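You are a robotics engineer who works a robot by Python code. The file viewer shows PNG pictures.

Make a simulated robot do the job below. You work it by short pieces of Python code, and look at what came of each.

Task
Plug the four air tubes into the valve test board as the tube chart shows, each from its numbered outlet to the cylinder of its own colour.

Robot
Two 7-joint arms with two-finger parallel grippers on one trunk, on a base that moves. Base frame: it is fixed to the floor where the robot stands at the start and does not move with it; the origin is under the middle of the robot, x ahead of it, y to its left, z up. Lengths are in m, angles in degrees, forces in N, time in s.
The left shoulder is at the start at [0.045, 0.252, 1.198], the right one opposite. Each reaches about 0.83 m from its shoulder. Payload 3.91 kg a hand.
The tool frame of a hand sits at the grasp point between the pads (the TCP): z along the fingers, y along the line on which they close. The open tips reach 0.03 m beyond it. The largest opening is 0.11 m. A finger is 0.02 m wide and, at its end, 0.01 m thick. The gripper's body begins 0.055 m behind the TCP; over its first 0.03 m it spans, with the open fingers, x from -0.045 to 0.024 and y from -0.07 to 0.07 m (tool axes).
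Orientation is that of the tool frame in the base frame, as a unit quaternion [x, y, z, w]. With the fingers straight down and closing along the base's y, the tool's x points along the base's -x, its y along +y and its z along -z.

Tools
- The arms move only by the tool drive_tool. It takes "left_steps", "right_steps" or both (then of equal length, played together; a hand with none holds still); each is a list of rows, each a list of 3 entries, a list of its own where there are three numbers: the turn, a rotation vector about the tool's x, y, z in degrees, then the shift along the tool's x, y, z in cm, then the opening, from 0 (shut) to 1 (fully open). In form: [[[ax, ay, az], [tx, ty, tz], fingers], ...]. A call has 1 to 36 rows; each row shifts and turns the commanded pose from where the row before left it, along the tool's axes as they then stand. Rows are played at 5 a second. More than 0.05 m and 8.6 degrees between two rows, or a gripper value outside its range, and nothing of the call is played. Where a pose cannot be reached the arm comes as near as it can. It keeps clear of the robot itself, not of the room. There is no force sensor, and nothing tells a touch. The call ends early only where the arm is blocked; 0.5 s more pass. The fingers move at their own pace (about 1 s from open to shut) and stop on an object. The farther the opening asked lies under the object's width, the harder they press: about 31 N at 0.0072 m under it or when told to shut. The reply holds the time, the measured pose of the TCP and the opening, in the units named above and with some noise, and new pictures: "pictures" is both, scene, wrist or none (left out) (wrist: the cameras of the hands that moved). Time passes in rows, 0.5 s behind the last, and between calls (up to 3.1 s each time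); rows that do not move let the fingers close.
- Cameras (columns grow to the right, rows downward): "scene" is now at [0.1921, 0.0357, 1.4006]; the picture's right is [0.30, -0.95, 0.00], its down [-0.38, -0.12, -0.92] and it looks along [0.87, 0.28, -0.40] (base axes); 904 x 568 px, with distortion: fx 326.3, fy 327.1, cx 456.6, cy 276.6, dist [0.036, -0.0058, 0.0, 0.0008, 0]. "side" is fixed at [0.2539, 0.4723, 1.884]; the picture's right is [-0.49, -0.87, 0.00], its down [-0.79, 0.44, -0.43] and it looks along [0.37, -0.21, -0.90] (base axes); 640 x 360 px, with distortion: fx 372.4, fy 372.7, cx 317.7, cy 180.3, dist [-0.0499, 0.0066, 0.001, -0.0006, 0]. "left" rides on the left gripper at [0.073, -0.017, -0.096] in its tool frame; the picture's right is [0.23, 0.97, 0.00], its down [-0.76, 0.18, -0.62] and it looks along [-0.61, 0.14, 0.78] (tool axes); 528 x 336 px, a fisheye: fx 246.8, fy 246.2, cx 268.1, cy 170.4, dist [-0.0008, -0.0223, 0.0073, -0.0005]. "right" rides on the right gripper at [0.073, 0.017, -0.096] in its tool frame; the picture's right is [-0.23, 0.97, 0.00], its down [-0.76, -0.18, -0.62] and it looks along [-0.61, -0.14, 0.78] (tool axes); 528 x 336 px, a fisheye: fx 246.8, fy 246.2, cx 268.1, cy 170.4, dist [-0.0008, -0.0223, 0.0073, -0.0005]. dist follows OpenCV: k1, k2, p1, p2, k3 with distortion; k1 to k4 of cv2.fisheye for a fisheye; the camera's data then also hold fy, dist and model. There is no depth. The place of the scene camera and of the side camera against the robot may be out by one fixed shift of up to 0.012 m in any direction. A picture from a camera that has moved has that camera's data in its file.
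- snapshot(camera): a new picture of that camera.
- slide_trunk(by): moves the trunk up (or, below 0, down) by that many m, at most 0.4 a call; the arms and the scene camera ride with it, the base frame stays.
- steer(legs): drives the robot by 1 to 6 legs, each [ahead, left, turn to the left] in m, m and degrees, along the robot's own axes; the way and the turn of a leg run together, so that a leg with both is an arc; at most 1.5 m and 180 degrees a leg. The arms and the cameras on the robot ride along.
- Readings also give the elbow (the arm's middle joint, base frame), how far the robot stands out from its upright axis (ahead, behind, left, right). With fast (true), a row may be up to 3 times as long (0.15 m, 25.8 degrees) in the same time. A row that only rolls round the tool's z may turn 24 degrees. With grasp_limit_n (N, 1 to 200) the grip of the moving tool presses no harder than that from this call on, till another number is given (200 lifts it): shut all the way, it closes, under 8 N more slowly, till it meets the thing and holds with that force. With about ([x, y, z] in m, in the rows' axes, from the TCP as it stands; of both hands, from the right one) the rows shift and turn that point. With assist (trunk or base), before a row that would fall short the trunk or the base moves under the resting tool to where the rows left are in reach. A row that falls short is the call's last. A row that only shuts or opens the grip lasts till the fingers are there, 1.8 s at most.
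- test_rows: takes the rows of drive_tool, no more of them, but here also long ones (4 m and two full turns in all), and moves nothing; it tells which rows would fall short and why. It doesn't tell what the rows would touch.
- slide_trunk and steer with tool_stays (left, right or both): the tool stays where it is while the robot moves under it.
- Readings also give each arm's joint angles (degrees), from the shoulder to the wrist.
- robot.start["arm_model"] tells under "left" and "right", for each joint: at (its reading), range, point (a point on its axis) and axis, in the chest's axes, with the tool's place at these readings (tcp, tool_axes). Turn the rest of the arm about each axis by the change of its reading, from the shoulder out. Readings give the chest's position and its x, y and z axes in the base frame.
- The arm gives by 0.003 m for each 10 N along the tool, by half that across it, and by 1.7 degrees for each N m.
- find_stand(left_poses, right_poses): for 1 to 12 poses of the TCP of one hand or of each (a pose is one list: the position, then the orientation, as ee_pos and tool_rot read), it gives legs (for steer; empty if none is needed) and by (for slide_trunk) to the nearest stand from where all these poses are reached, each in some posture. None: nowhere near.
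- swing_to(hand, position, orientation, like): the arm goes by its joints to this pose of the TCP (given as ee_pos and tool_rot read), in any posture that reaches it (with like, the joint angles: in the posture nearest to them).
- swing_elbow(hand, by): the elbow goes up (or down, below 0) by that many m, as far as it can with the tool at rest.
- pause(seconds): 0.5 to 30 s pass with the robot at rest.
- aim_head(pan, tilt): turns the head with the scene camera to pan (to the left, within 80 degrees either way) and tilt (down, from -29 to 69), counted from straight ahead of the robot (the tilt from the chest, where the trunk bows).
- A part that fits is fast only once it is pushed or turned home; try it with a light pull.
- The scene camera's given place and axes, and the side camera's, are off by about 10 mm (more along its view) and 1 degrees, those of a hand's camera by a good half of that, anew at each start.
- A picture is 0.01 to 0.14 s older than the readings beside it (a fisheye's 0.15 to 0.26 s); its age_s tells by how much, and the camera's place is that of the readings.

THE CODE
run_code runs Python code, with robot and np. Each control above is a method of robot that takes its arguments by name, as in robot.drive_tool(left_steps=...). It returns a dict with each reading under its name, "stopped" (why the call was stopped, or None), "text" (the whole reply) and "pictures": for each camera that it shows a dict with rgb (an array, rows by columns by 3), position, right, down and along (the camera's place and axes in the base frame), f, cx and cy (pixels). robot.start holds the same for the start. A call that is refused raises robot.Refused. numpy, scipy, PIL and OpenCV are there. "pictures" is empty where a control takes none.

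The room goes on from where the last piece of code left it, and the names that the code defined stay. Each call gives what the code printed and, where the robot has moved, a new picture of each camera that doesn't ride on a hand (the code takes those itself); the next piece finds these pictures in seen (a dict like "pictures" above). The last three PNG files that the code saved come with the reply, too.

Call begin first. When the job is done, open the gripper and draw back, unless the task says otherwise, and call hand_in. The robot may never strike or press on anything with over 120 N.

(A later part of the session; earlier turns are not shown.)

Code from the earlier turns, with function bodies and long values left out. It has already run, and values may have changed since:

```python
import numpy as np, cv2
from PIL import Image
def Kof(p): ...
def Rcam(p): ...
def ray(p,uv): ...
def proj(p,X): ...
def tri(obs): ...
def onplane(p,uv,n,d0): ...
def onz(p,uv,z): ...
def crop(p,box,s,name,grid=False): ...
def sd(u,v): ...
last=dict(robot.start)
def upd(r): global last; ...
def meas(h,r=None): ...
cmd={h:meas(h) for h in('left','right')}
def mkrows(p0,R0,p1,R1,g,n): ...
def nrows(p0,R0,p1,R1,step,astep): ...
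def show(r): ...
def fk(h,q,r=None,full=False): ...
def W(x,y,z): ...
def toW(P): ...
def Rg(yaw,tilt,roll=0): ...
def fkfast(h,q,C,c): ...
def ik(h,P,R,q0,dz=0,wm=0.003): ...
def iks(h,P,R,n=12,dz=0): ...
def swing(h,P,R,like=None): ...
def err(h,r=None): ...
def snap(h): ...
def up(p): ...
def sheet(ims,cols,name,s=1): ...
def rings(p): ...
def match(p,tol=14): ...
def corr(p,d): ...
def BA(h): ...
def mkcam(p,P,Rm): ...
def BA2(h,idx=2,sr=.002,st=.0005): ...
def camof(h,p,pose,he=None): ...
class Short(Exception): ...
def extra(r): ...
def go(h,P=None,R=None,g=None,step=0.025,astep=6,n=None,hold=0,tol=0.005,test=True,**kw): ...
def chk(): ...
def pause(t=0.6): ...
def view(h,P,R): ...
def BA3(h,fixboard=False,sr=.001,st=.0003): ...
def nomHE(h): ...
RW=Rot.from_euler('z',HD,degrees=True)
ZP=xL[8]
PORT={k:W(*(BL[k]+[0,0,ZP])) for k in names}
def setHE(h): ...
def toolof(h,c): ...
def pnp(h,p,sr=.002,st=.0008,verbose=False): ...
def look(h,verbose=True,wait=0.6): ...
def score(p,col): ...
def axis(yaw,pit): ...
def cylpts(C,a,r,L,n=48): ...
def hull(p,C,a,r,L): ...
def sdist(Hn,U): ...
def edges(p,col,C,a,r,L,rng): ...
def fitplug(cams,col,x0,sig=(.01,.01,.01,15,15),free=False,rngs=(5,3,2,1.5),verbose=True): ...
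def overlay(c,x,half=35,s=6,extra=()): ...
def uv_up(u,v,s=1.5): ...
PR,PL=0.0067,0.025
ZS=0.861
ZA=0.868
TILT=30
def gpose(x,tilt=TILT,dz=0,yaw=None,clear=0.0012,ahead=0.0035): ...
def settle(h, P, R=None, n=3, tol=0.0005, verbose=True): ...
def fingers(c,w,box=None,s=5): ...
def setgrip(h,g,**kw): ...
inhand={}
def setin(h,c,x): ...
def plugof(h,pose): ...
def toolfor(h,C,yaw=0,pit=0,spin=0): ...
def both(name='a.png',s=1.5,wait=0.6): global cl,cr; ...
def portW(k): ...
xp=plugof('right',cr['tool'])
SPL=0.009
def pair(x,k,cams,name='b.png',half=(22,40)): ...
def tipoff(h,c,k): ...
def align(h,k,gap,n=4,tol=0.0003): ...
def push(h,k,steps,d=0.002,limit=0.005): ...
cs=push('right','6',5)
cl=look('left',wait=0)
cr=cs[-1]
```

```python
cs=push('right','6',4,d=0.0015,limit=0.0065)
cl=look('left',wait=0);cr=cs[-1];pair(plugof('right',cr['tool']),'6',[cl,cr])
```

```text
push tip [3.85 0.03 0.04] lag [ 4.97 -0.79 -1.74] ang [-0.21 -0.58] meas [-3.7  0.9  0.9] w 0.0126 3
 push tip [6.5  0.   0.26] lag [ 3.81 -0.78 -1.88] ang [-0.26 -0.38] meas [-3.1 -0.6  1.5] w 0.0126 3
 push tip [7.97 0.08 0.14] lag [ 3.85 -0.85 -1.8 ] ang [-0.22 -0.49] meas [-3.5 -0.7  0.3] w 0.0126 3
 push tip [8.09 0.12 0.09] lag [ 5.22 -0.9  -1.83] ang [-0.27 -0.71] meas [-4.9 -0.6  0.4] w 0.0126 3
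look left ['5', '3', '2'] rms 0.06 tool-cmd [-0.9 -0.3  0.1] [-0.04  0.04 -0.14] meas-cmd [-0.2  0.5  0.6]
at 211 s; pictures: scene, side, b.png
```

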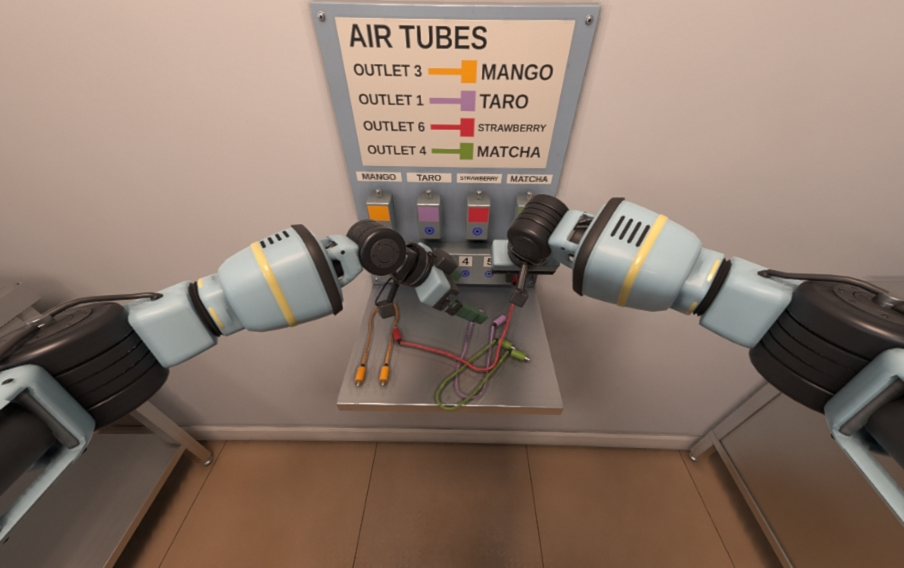

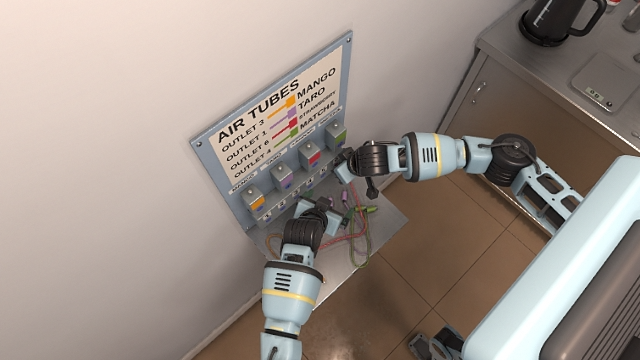

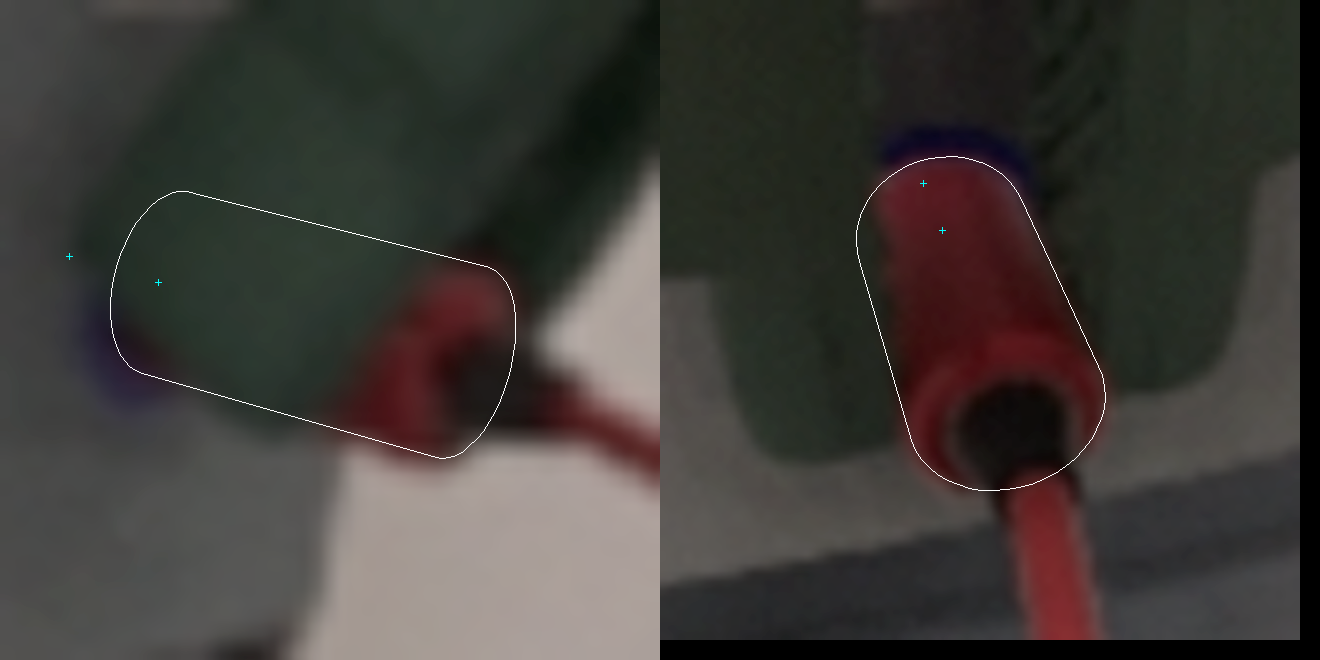

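```python
cs=push('right','6',1,d=0.0015,limit=0.0075)
cs=push('right','6',1,d=-0.006)
cs=push('right','6',3,d=-0.001)
```

```text
push tip [8.   0.09 0.15] lag [ 6.81 -0.88 -1.96] ang [-0.28 -0.88] meas [-6.3 -0.6  0.5] w 0.0126 3
 push tip [7.91 0.07 0.22] lag [ 0.91 -0.84 -1.79] ang [-0.24 -0.26] meas [-0.6 -0.7  0.2] w 0.0126 3
 push tip [8.19 0.15 0.08] lag [-0.37 -0.88 -1.55] ang [-0.13  0.01] meas [ 0.3 -0.7  0.1] w 0.0126 3
 push tip [7.73 0.04 0.35] lag [-0.91 -0.81 -1.75] ang [-0.24  0.2 ] meas [ 1.2 -0.7 -0. ] w 0.0126 3
 push tip [7.93 0.14 0.23] lag [-2.11 -0.88 -1.5 ] ang [-0.17  0.55] meas [ 2.  -0.7 -0.2] w 0.0126 3
at 216 s; pictures: scene, side
```

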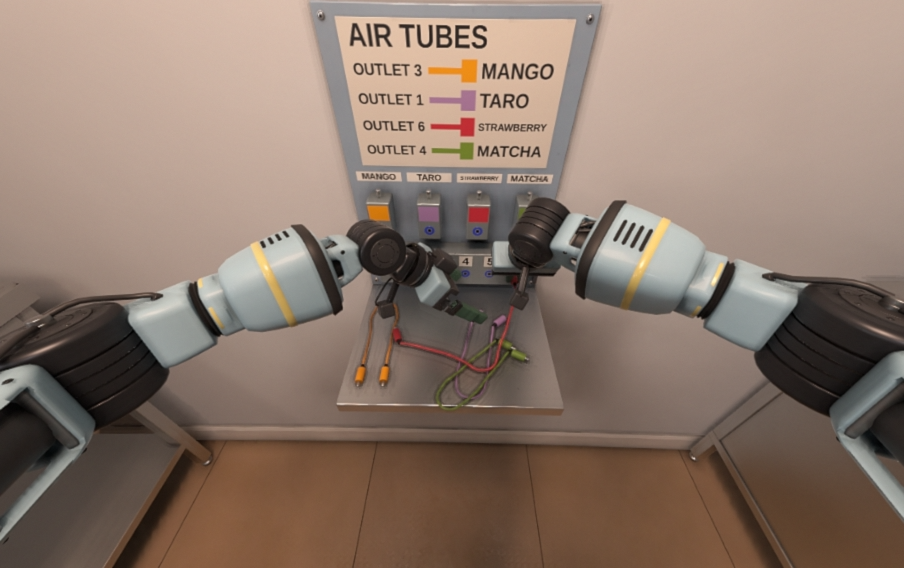

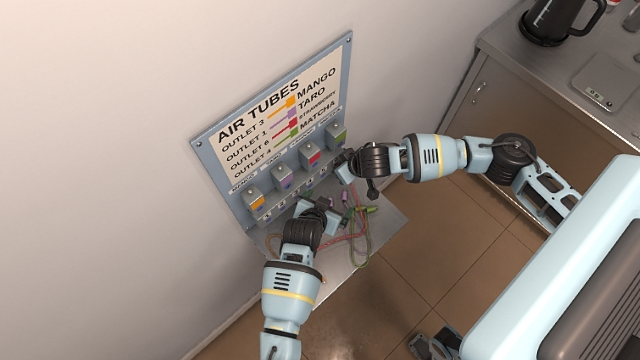

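```python
def release(h,back=0.05,g=0.27):
    setgrip(h,g)
    go(h,cmd[h][0]+cmd[h][1].apply([0,0,-back]),step=0.012)
cs=push('right','6',1,d=0.003)
release('right')
cl=look('left');cr=look('right',wait=0)
xs=fitplug([cl,cr],'red',[-0.0135,-0.125,ZP,0,0],sig=(.005,.005,.005,5,5),rngs=(2,1.5,1.5));pair(xs,'6',[cl,cr],half=(22,32))
go('left',W(-0.16,0.2,1.05),Rg(-60,25))
go('right',W(-0.17,-0.2,1.05),Rg(50,25))
both()
```

```text
push tip [8.04 0.16 0.12] lag [ 0.78 -0.89 -1.6 ] ang [-0.14 -0.01] meas [-0.8 -0.6  0.1] w 0.0126 3
right width 0.0296 
look left ['5', '3', '2'] rms 0.04 tool-cmd [ 0.  -0.2 -0.4] [-0.04  0.01 -0.05] meas-cmd [ 0.  -0.3 -0.6]
look right ['purple', '5', '4', '1', '2'] rms 0.05 tool-cmd [-1.1  0.9  0.5] [ 0.07  0.08 -0.25] meas-cmd [-1.4  0.2  0.1]
red C [-0.0132 -0.1249  0.9358] yaw 0.2 pit 2.7  n [59, 74] rms 0.19
look left ['3', '2', '1'] rms 0.03 tool-cmd [-0.9  0.1 -0.5] [-0.17 -0.17  0.24] meas-cmd [-1.4  0.9 -0.1]
look right [] rms None tool-cmd [-2.5  0.8  2.1] [-0.06 -0.08 -0.22] meas-cmd [-1.4  1.2  1.6]
at 226 s; pictures: scene, side, b.png, a.png
```

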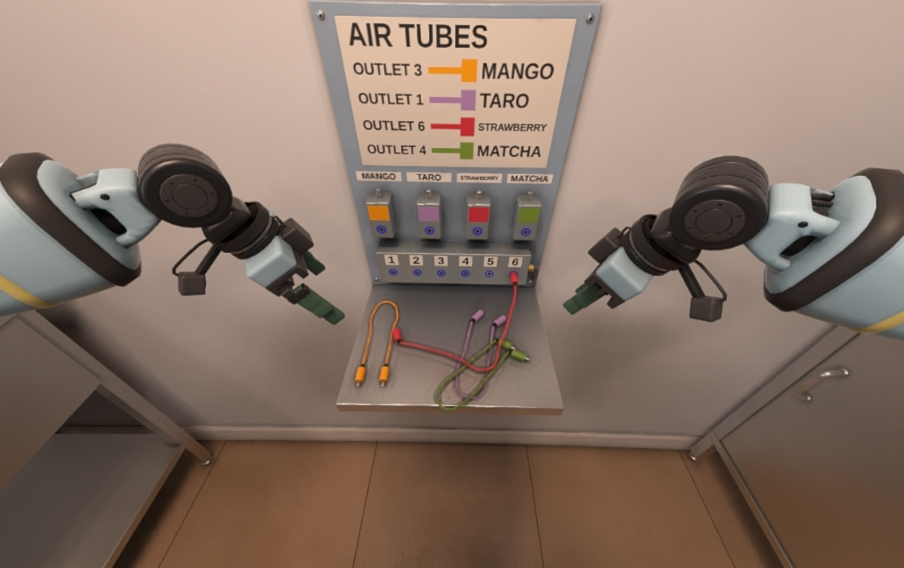

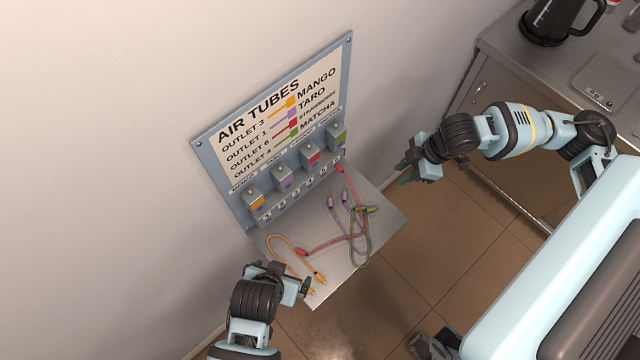

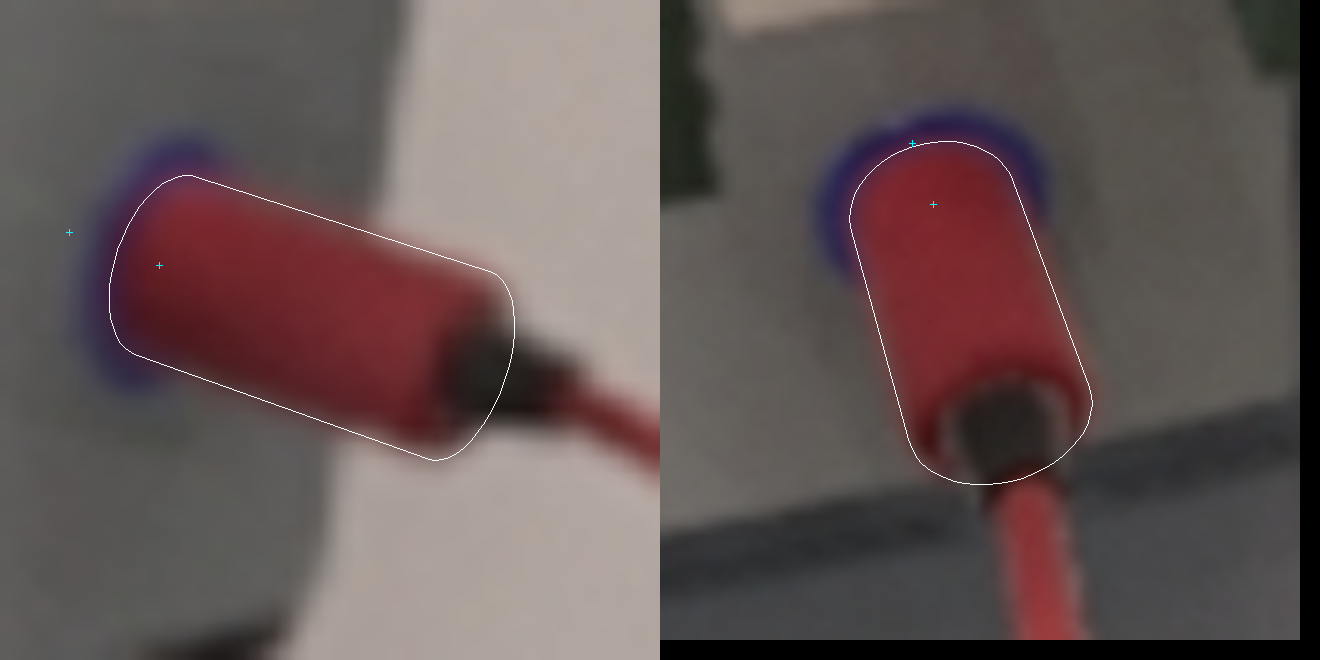

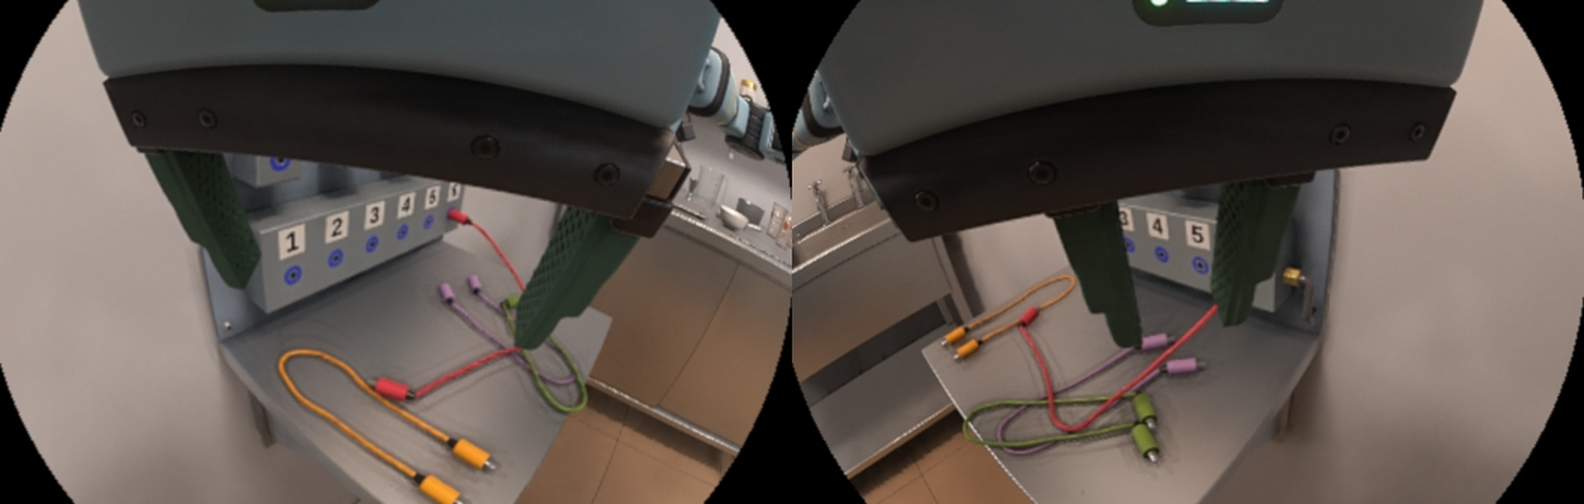

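```python
X,res=tri([(cl,uv_up(392,388)),(cr,uv_up(1028-792,317))]);print(toW(X),res)
xr=fitplug([cl,cr],'red',[*toW(X),10,0]);
go('left',W(-0.2,0.33,1.08),Rg(-60,25))
P,R=gpose(xr,dz=0.05);go('right',P+[0,0,0.06],R,g=0.45);go('right',P,R)
cr=look('right');xr=fitplug([cl,cr],'red',xr)
sheet([overlay(cl,xr,40,8),overlay(cr,xr,40,8)],2,'b.png');sheet([up(cr)],1,'a.png',2)
```

```text
[-0.1121  0.1074  0.8688] [array([-0.9, -1.1]), array([-0.6,  0.8])]
red C [-0.1102  0.1077  0.8689] yaw 20.4 pit -0.9  n [55, 22] rms 0.37
look right ['green', '5', '4'] rms 0.03 tool-cmd [-1.6  0.4  0.7] [ 0.2  -0.1   0.07] meas-cmd [-0.1 -0.2  0. ]
red C [-0.1109  0.1079  0.8687] yaw 21.2 pit -1.6  n [56, 75] rms 0.42
at 232 s; pictures: scene, side, b.png, a.png
```

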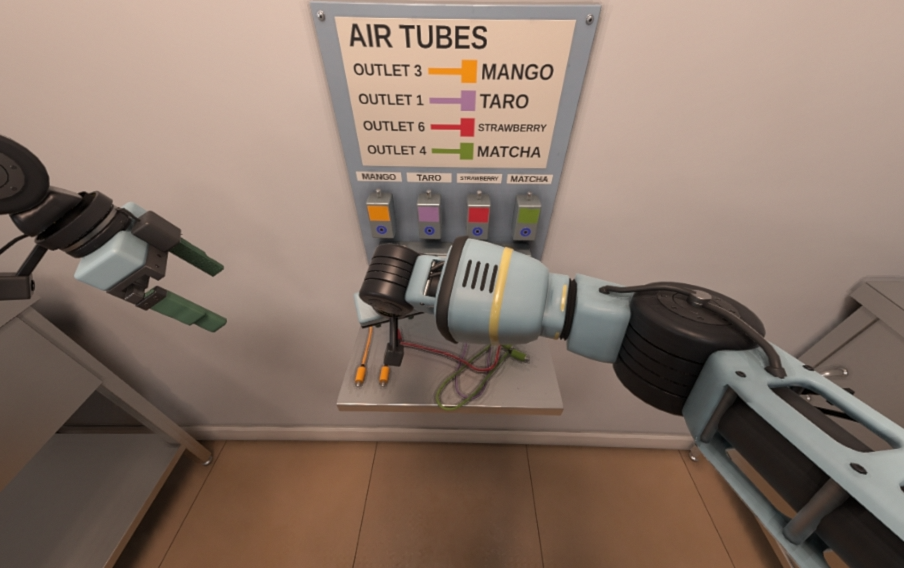

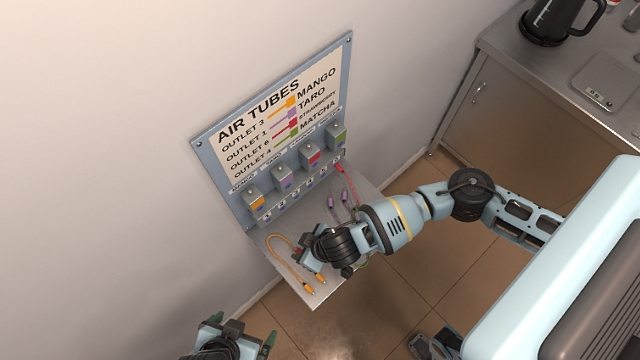

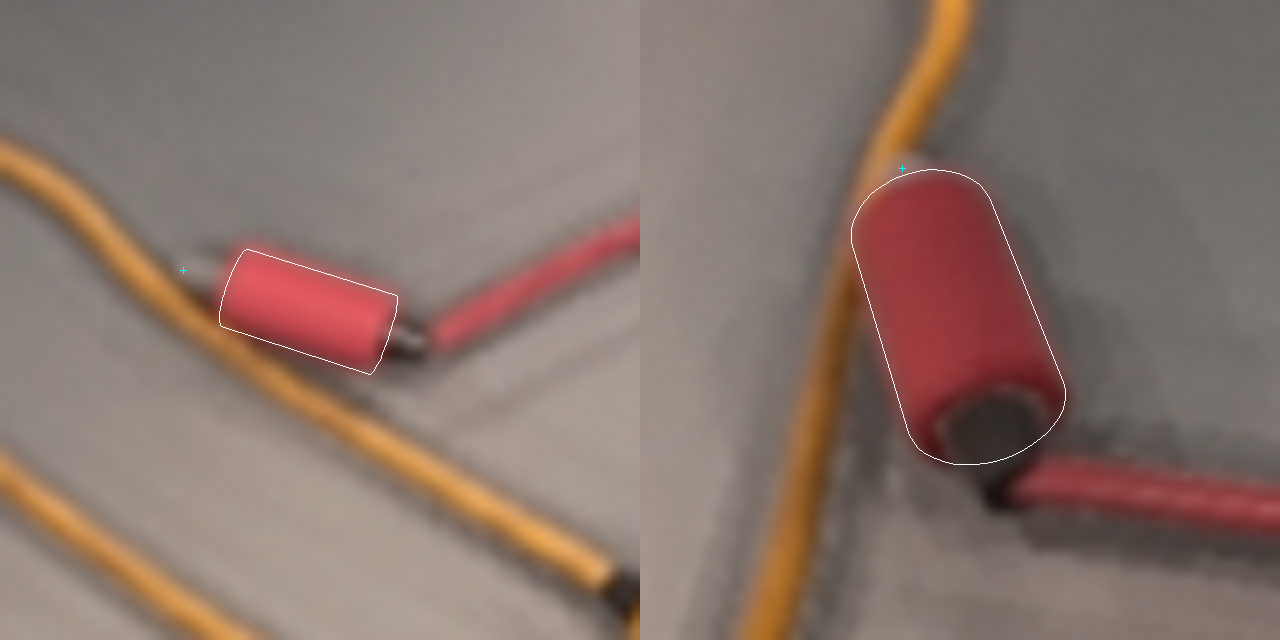

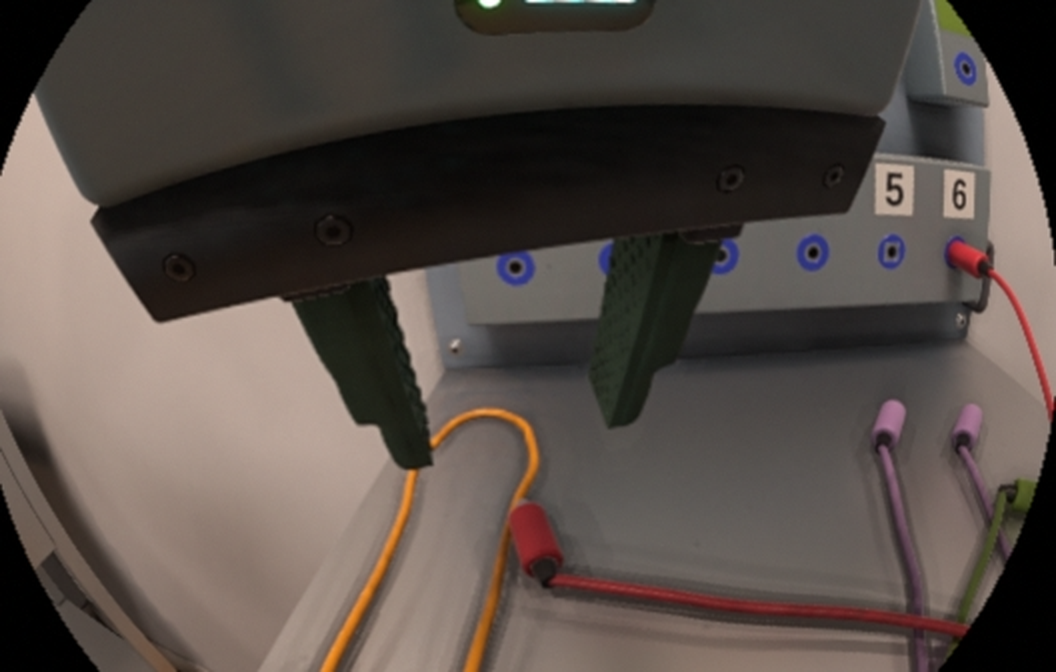

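```python
def descend(h,col,x,clear=0.001,g=0.27,tilt=TILT,yaw=None,hover=0.025,ahead=0.0035,zfix=True):
    P,R=gpose(x,tilt,dz=hover,clear=clear,yaw=yaw,ahead=ahead)
    go(h,P,R,g=g)
    c=look(h);x=fitplug([c],col,[x[0],x[1],ZA+0.0003 if zfix else x[2],x[3],0],sig=(.01,.01,.0001,15,0.5),rngs=(3,2,1.5))
    P,R=gpose(x,tilt,clear=clear,yaw=yaw,ahead=ahead);off=cmd[h][0]-c['tool'][0]
    go(h,P+off+[0,0,0.001],R,step=0.008)
    c=settle(h,P,tol=0.0008)
    x2=fitplug([c],col,[x[0],x[1],x[2],x[3],0],sig=(.01,.01,.0001,15,0.5),rngs=(3,2,1.5))
    return c,x2
c,x2=descend('right','red',xr,clear=0.0042,g=0.24)
Image.fromarray(fingers(c,last['right_width'])).save('b.png')
```

```text
look right ['5'] rms 0.0 tool-cmd [-0.3 -0.7 -0.2] [-0.   -0.08 -0.14] meas-cmd [ 0.4  0.  -0.5]
red C [-0.1113  0.1064  0.8683] yaw 21.6 pit 0.2  n [78] rms 0.18
 settle [-0.1 -0.8 -0.9] 1
 settle [ 0.1 -0.3 -1.2] 1
 settle [ 0.1 -0.2 -0.5] 1
red C [-0.1109  0.1071  0.8685] yaw 21.6 pit 0.3  n [78] rms 0.29
at 237 s; pictures: scene, side, b.png
```

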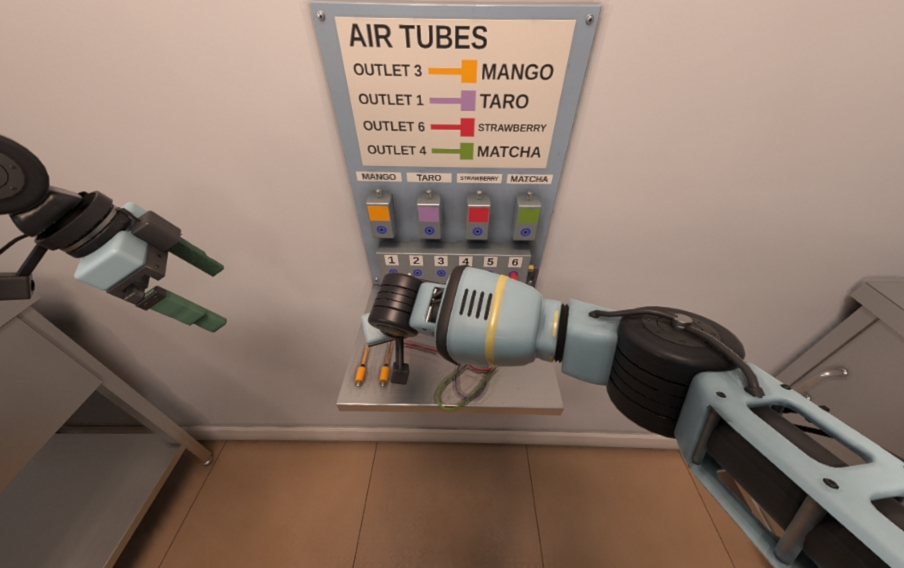

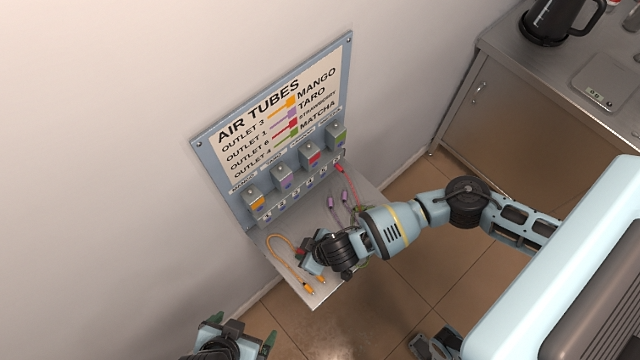

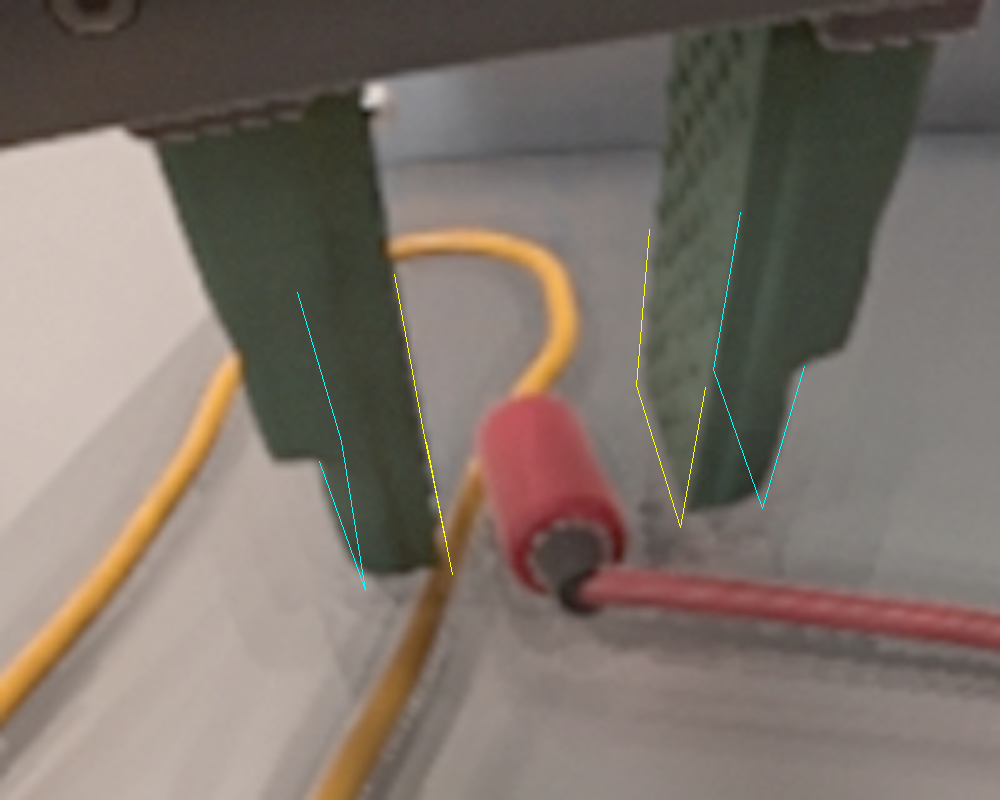

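```python
setgrip('right',0.0,grasp_limit_n=10)
c1=look('right')
go('right',cmd['right'][0]+RW.apply([0.003,-0.004,0.002]),n=1)
go('right',cmd['right'][0]+RW.apply([0.012,-0.035,0.0]),step=0.008)
c2=look('right')
Image.fromarray(np.hstack([fingers(c1,last['right_width'],s=4),fingers(c2,last['right_width'],s=4)])).save('b.png')
```

```text
right width 0.0131 
look right ['5'] rms 0.01 tool-cmd [-1.1 -0.6  0.6] [ 0.03 -0.02 -0.06] meas-cmd [ 0.  -0.2 -0.2]
look right [] rms None tool-cmd [-1.6 -0.3  1. ] [ 0.08 -0.07 -0.07] meas-cmd [-1.2  0.8  0.1]
at 242 s; pictures: scene, side, b.png
```

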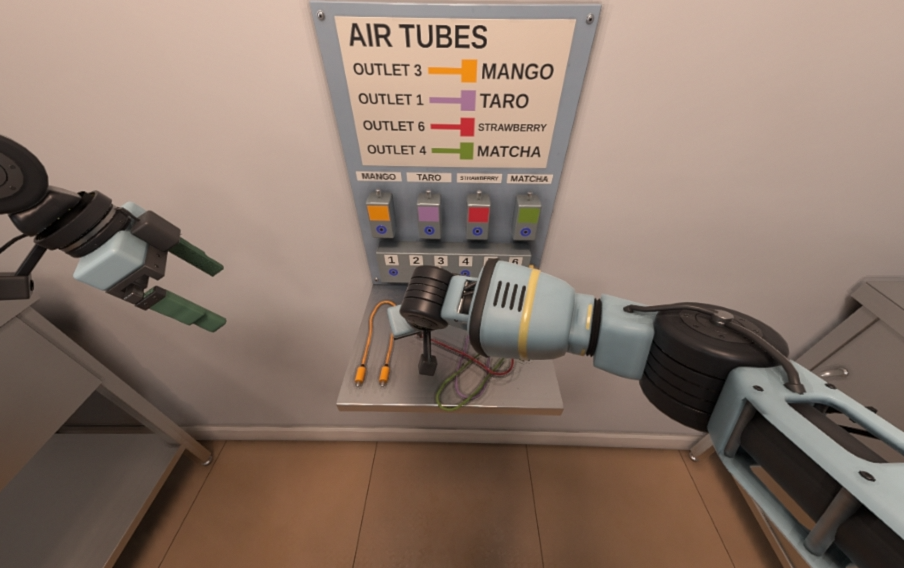

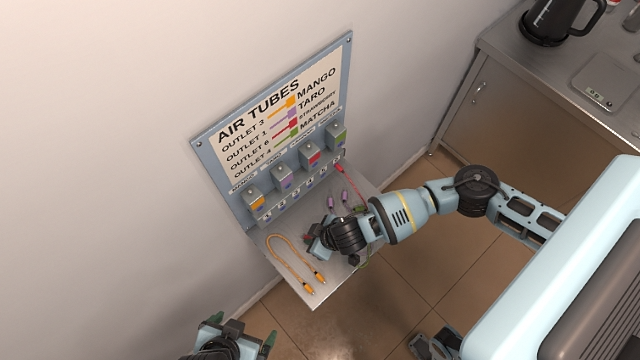

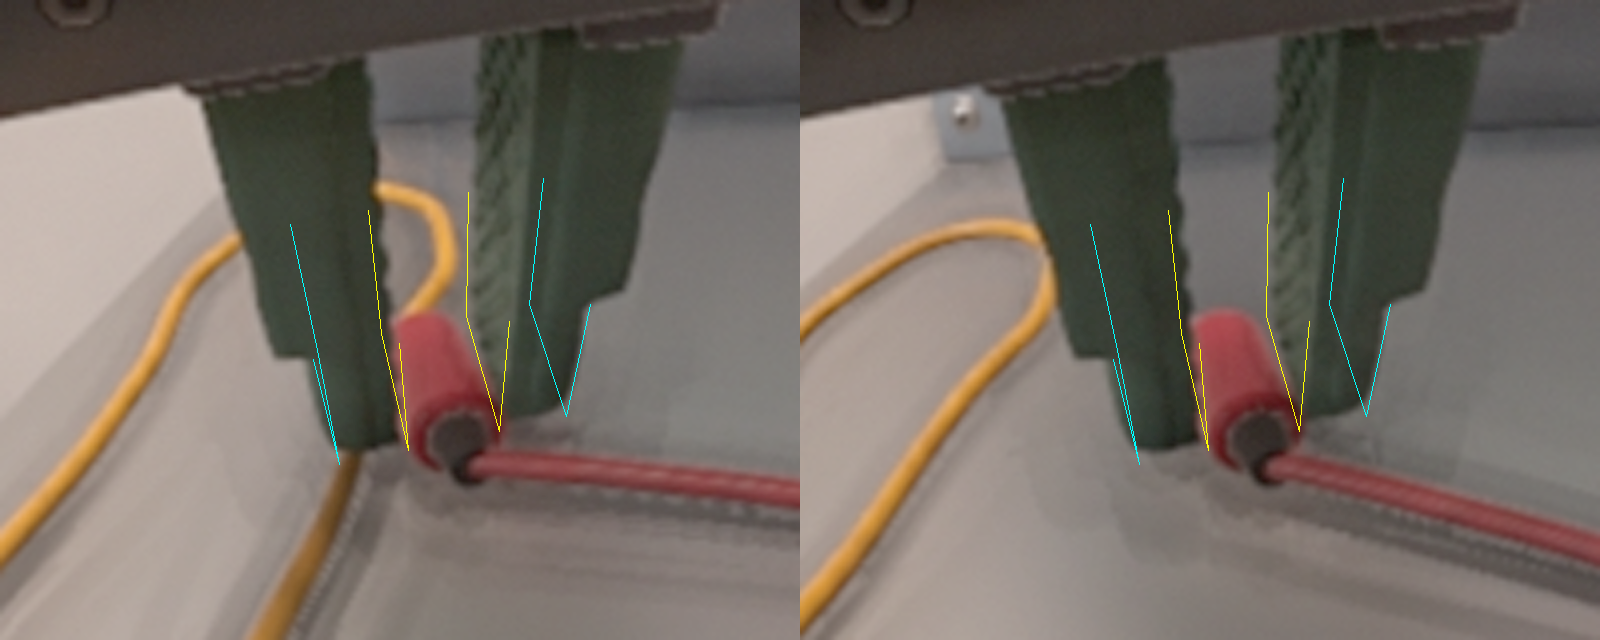

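```python
go('right',cmd['right'][0]+[0,0,-0.0022],n=1)
setgrip('right',0.18,grasp_limit_n=200)
go('right',cmd['right'][0]+[0,0,-0.0032],n=1)
c=look('right');xg=plugof('right',c['tool']);print(toW(c['tool'][0]))
x2=fitplug([c],'red',[xg[0],xg[1],ZA+0.0003,xg[3],0],sig=(.01,.01,.0001,15,0.5),rngs=(3,2,1.5));setin('right',c,x2)
Image.fromarray(fingers(c,last['right_width'],s=4)).save('b.png')
```

```text
right width 0.0203 
look right [] rms None tool-cmd [-1.  -0.1  0.9] [ 0.03  0.02 -0.04] meas-cmd [ 0.4 -0.7 -0.2]
[-0.1106  0.0616  0.8928]
red C [-0.0967  0.0673  0.8684] yaw 23.4 pit 0.2  n [92] rms 0.21
inhand right [-0.89  0.17 28.65] [-0.867  0.033  0.497]
at 244 s; pictures: scene, side, b.png
```

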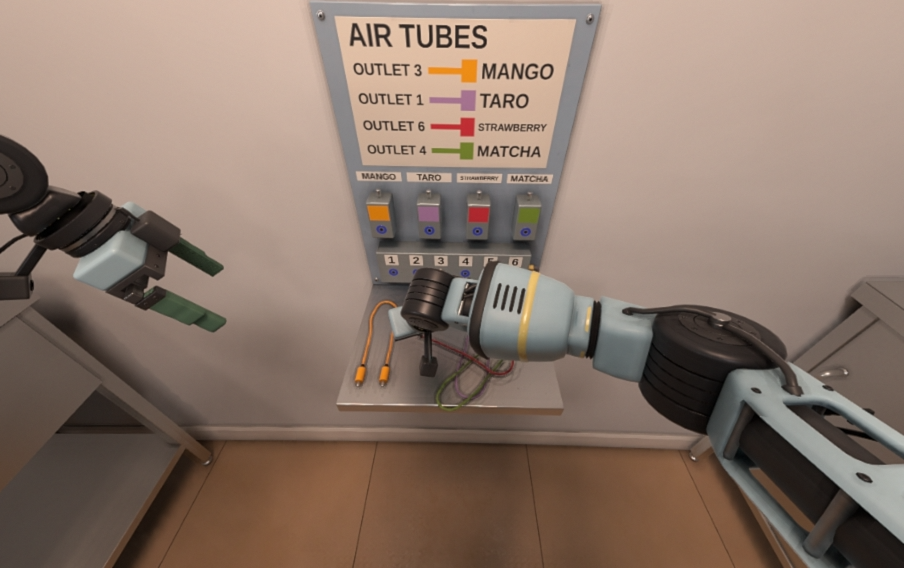

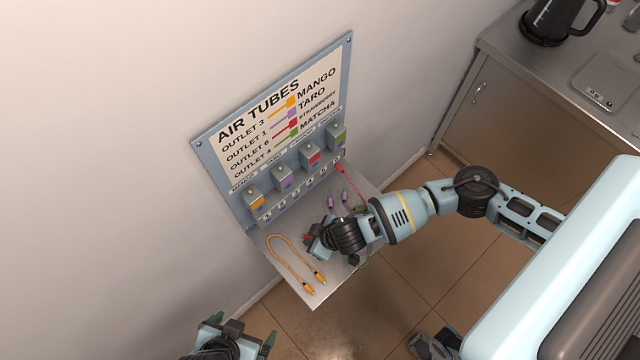

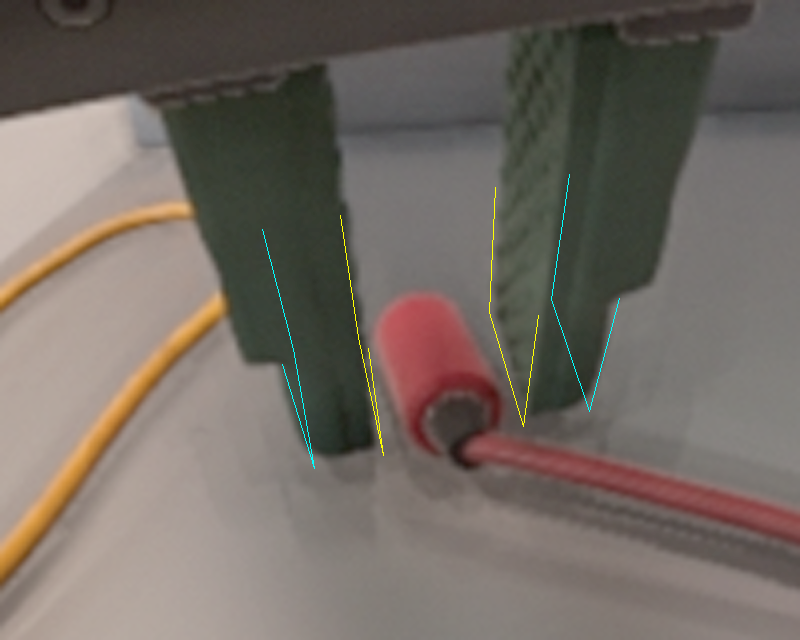

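```python
AT=np.array([-np.cos(np.radians(30)),0,np.sin(np.radians(30))])
def grasp(h,col,c,x2):
    setin(h,c,x2);inhand[h]=(inhand[h][0]*[1,0,1],AT.copy())
    setgrip(h,0.0)
    c1=look(h);x=plugof(h,c1['tool']);return c1,x
c1,x=grasp('right','red',c,x2)
go('right',cmd['right'][0]+[0,0,0.05],step=0.012)
go('right',*toolfor('right',[-0.09,0.03,1.08],15),step=0.015)
go('right',*toolfor('right',[-0.10,-0.08,1.17],10),step=0.015)
sd1=robot.snapshot(camera='side')['pictures']['side']
go('left',W(-0.2,0.22,1.04),Rg(-60,35),g=0.6)
both()
```

```text
inhand right [-0.89  0.17 28.65] [-0.867  0.033  0.497]
right width 0.0127 
look right [] rms None tool-cmd [-1.  -0.1  0.9] [ 0.03  0.02 -0.05] meas-cmd [ 0.4 -0.7 -0.2]
look left ['3', '2'] rms 0.03 tool-cmd [-0.3 -0.6 -1.1] [ 0.29 -0.07  0.34] meas-cmd [ 0.3 -1.4 -0.3]
look right ['green', 'red', 'orange', 'purple', '4'] rms 0.06 tool-cmd [-1.9 -0.8  1.6] [ 0.15 -0.02  0.06] meas-cmd [-1.5 -0.6  0. ]
at 254 s; pictures: scene, side, a.png
```

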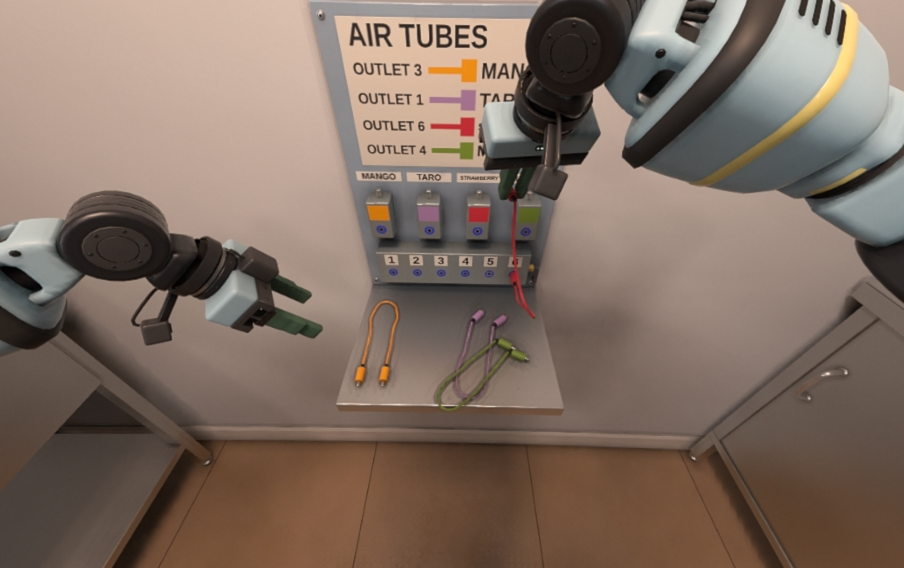

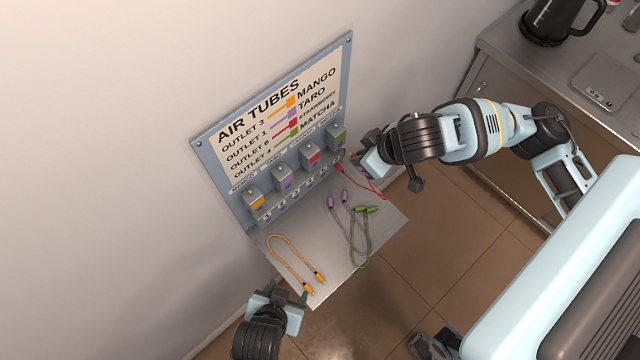

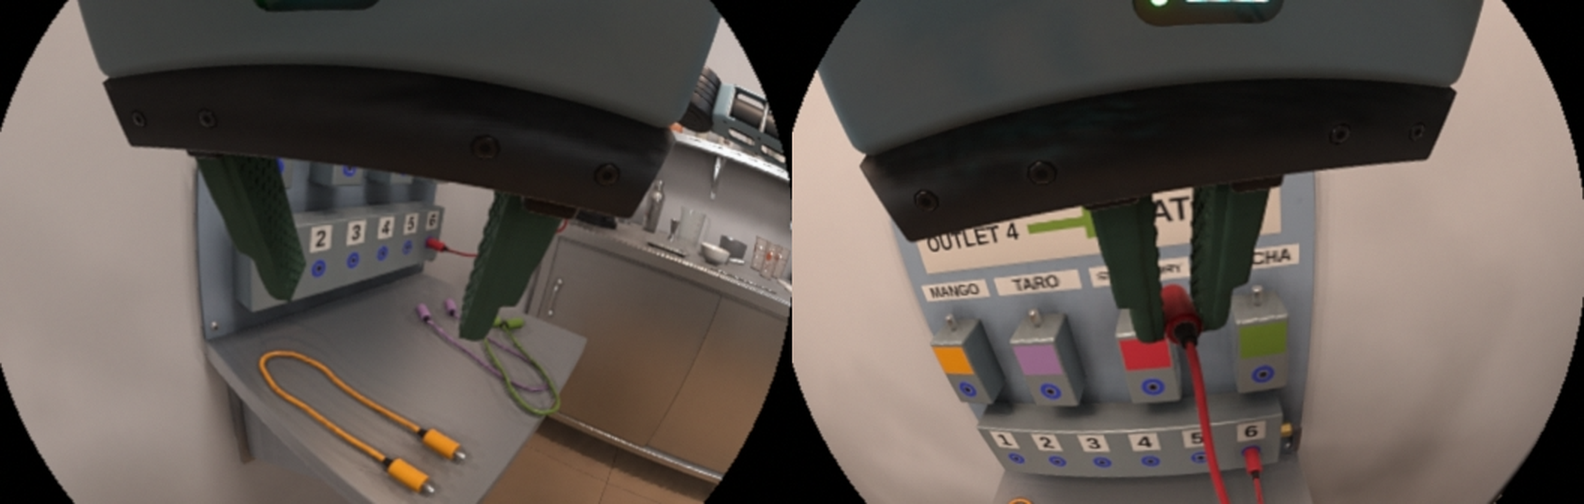

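```python
go('right',*toolfor('right',[-0.11,-0.27,1.13],25),step=0.02)
go('right',*toolfor('right',[-0.12,-0.35,1.03],45),step=0.02)
go('left',W(-0.16,0.0,1.0),Rg(-70,15),g=0.5)
go('left',W(-0.15,-0.08,0.96),Rg(-90,8))
cl=look('left');cr=look('right',wait=0);sheet([up(cl)],1,'a.png',2.5);sheet([up(cr)],1,'b.png',2)
```

```text
look left ['5', '4'] rms 0.02 tool-cmd [-0.5  1.1  1.4] [ 0.03 -0.07  0.24] meas-cmd [0.7 0.2 1.1]
look right [] rms None tool-cmd [-0.2 -0.5  1.1] [ 0.17 -0.12 -0.2 ] meas-cmd [0.1 0.4 0.5]
at 263 s; pictures: scene, side, a.png, b.png
```

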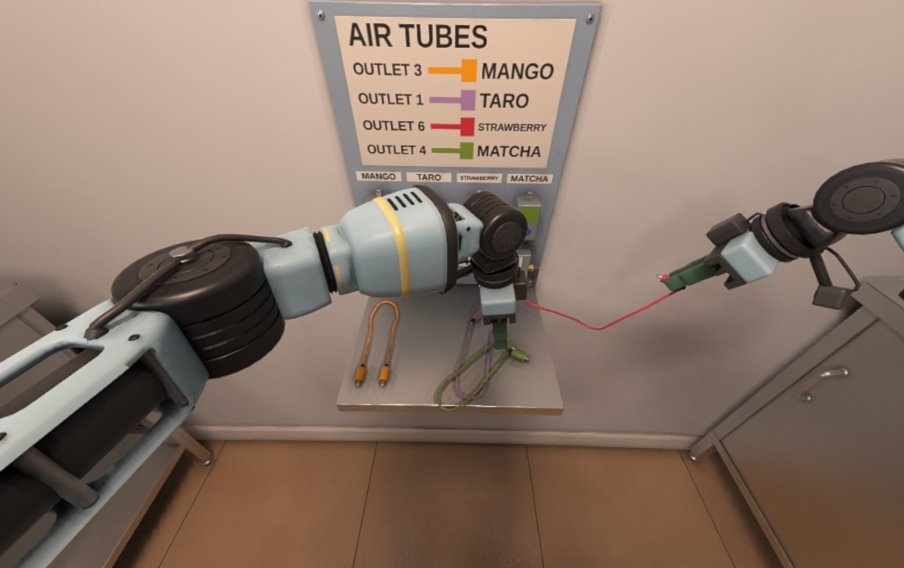

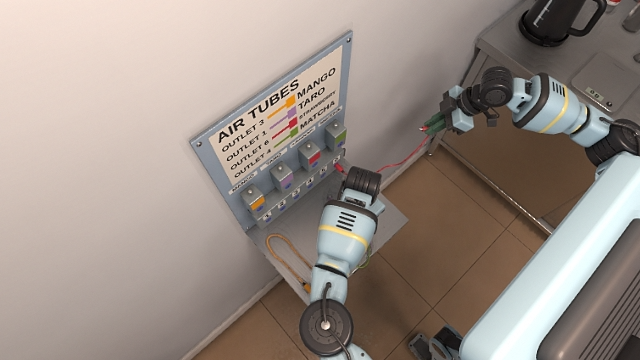

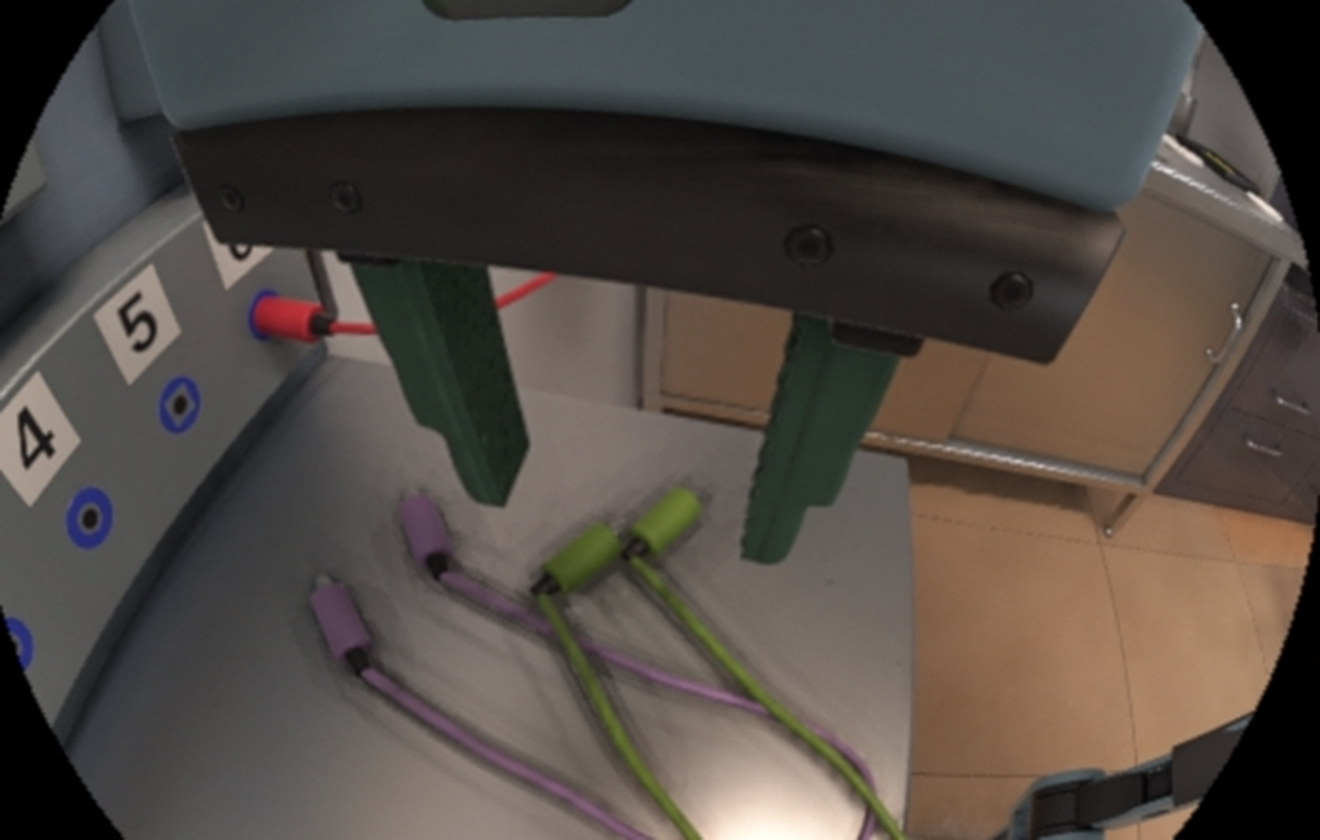

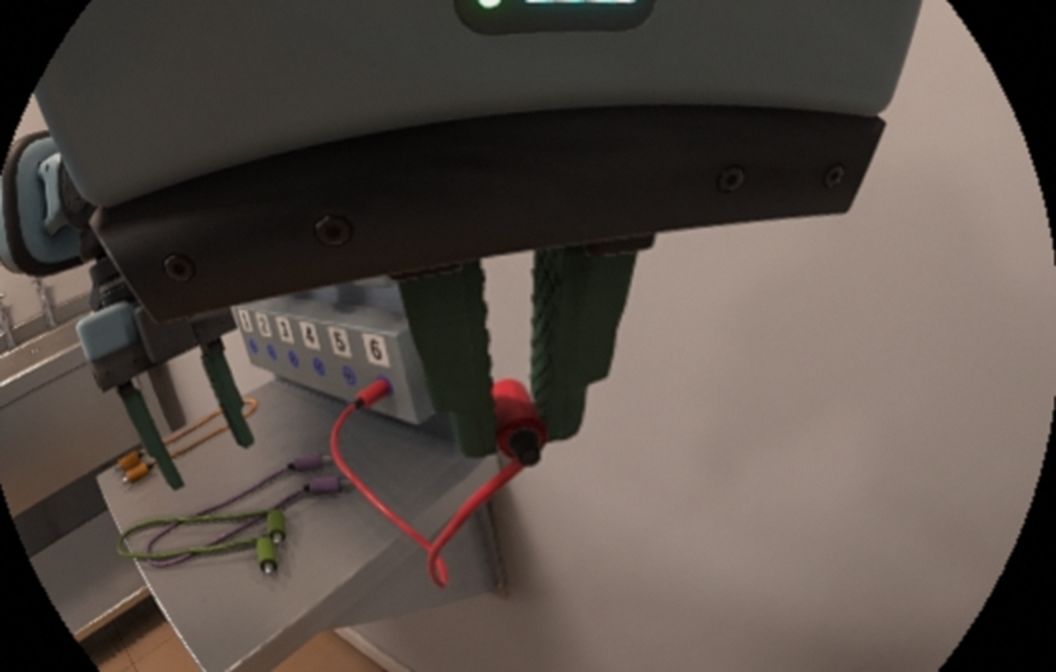

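```python
def guess(c,u,v,s,z=ZA,ox=0): return toW(onz(c,uv_up(u-ox,v,s),z))
def guess2(c,rear,front,s,z=ZA,ox=0):
    a=guess(c,*rear,s,z,ox);b=guess(c,*front,s,z,ox);d=b-a
    return np.r_[(a+b)/2,np.degrees(np.arctan2(d[1],d[0])),0]
SZ=(.01,.01,.0001,15,0.5)
G1=fitplug([cl],'green',guess2(cl,(553,578),(612,538),2.5),sig=SZ,rngs=(3,2,1.5))
G2=fitplug([cl],'green',guess2(cl,(640,540),(692,502),2.5),sig=SZ,rngs=(3,2,1.5))
P1=fitplug([cl],'purple',guess2(cl,(352,650),(327,595),2.5),sig=SZ,rngs=(3,2,1.5))
P2=fitplug([cl],'purple',guess2(cl,(435,558),(415,505),2.5),sig=SZ,rngs=(3,2,1.5))
def vpose(x,dz=0,clear=0.0042,yaw=None,shift=0):
    yaw=x[3] if yaw is None else yaw
    C=W(x[0],x[1],ZS+clear+0.03+dz)+axis(x[3],0)*shift;return C,Rg(yaw,0)
P,R=vpose(G1,0.03);go('left',P+[0,0,0.02],R,g=0.22);go('left',P,R)
cl=look('left');G1=fitplug([cl],'green',G1,sig=SZ,rngs=(3,2,1.5));sheet([up(cl)],1,'a.png',2.5)
```

```text
green C [-0.1283 -0.104   0.868 ] yaw -120.8 pit -0.0  n [81] rms 0.32
green C [-0.1526 -0.1265  0.868 ] yaw -117.1 pit -0.1  n [69] rms 0.22
purple C [-0.0567 -0.0529  0.868 ] yaw -38.7 pit -0.0  n [72] rms 0.42
purple C [-0.0694 -0.0982  0.868 ] yaw -47.7 pit 0.1  n [65] rms 0.29
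NOTE ["left hand out of reach, approached as far as the arm can: row 1 (row 1: the arm would meet the robot's body; short by 0.01 m and 0.0 degrees)"]
STOP/DEV None (array([ 2. , -0.2,  9.7]), array([-0.21, -0.09,  0.09]))
Traceback (most recent call last):
  File "code45", line 14, in <module>
    P,R=vpose(G1,0.03);go('left',P+[0,0,0.02],R,g=0.22);go('left',P,R)
                                                        ~~^^^^^^^^^^^^
  File "code17", line 20, in go
    print('STOP/DEV',r['stopped'],e); cmd[h]=meas(h); raise Short('dev')
                                                      ^^^^^^^^^^^^^^^^^^
Short: dev
at 265 s; pictures: scene, side
```

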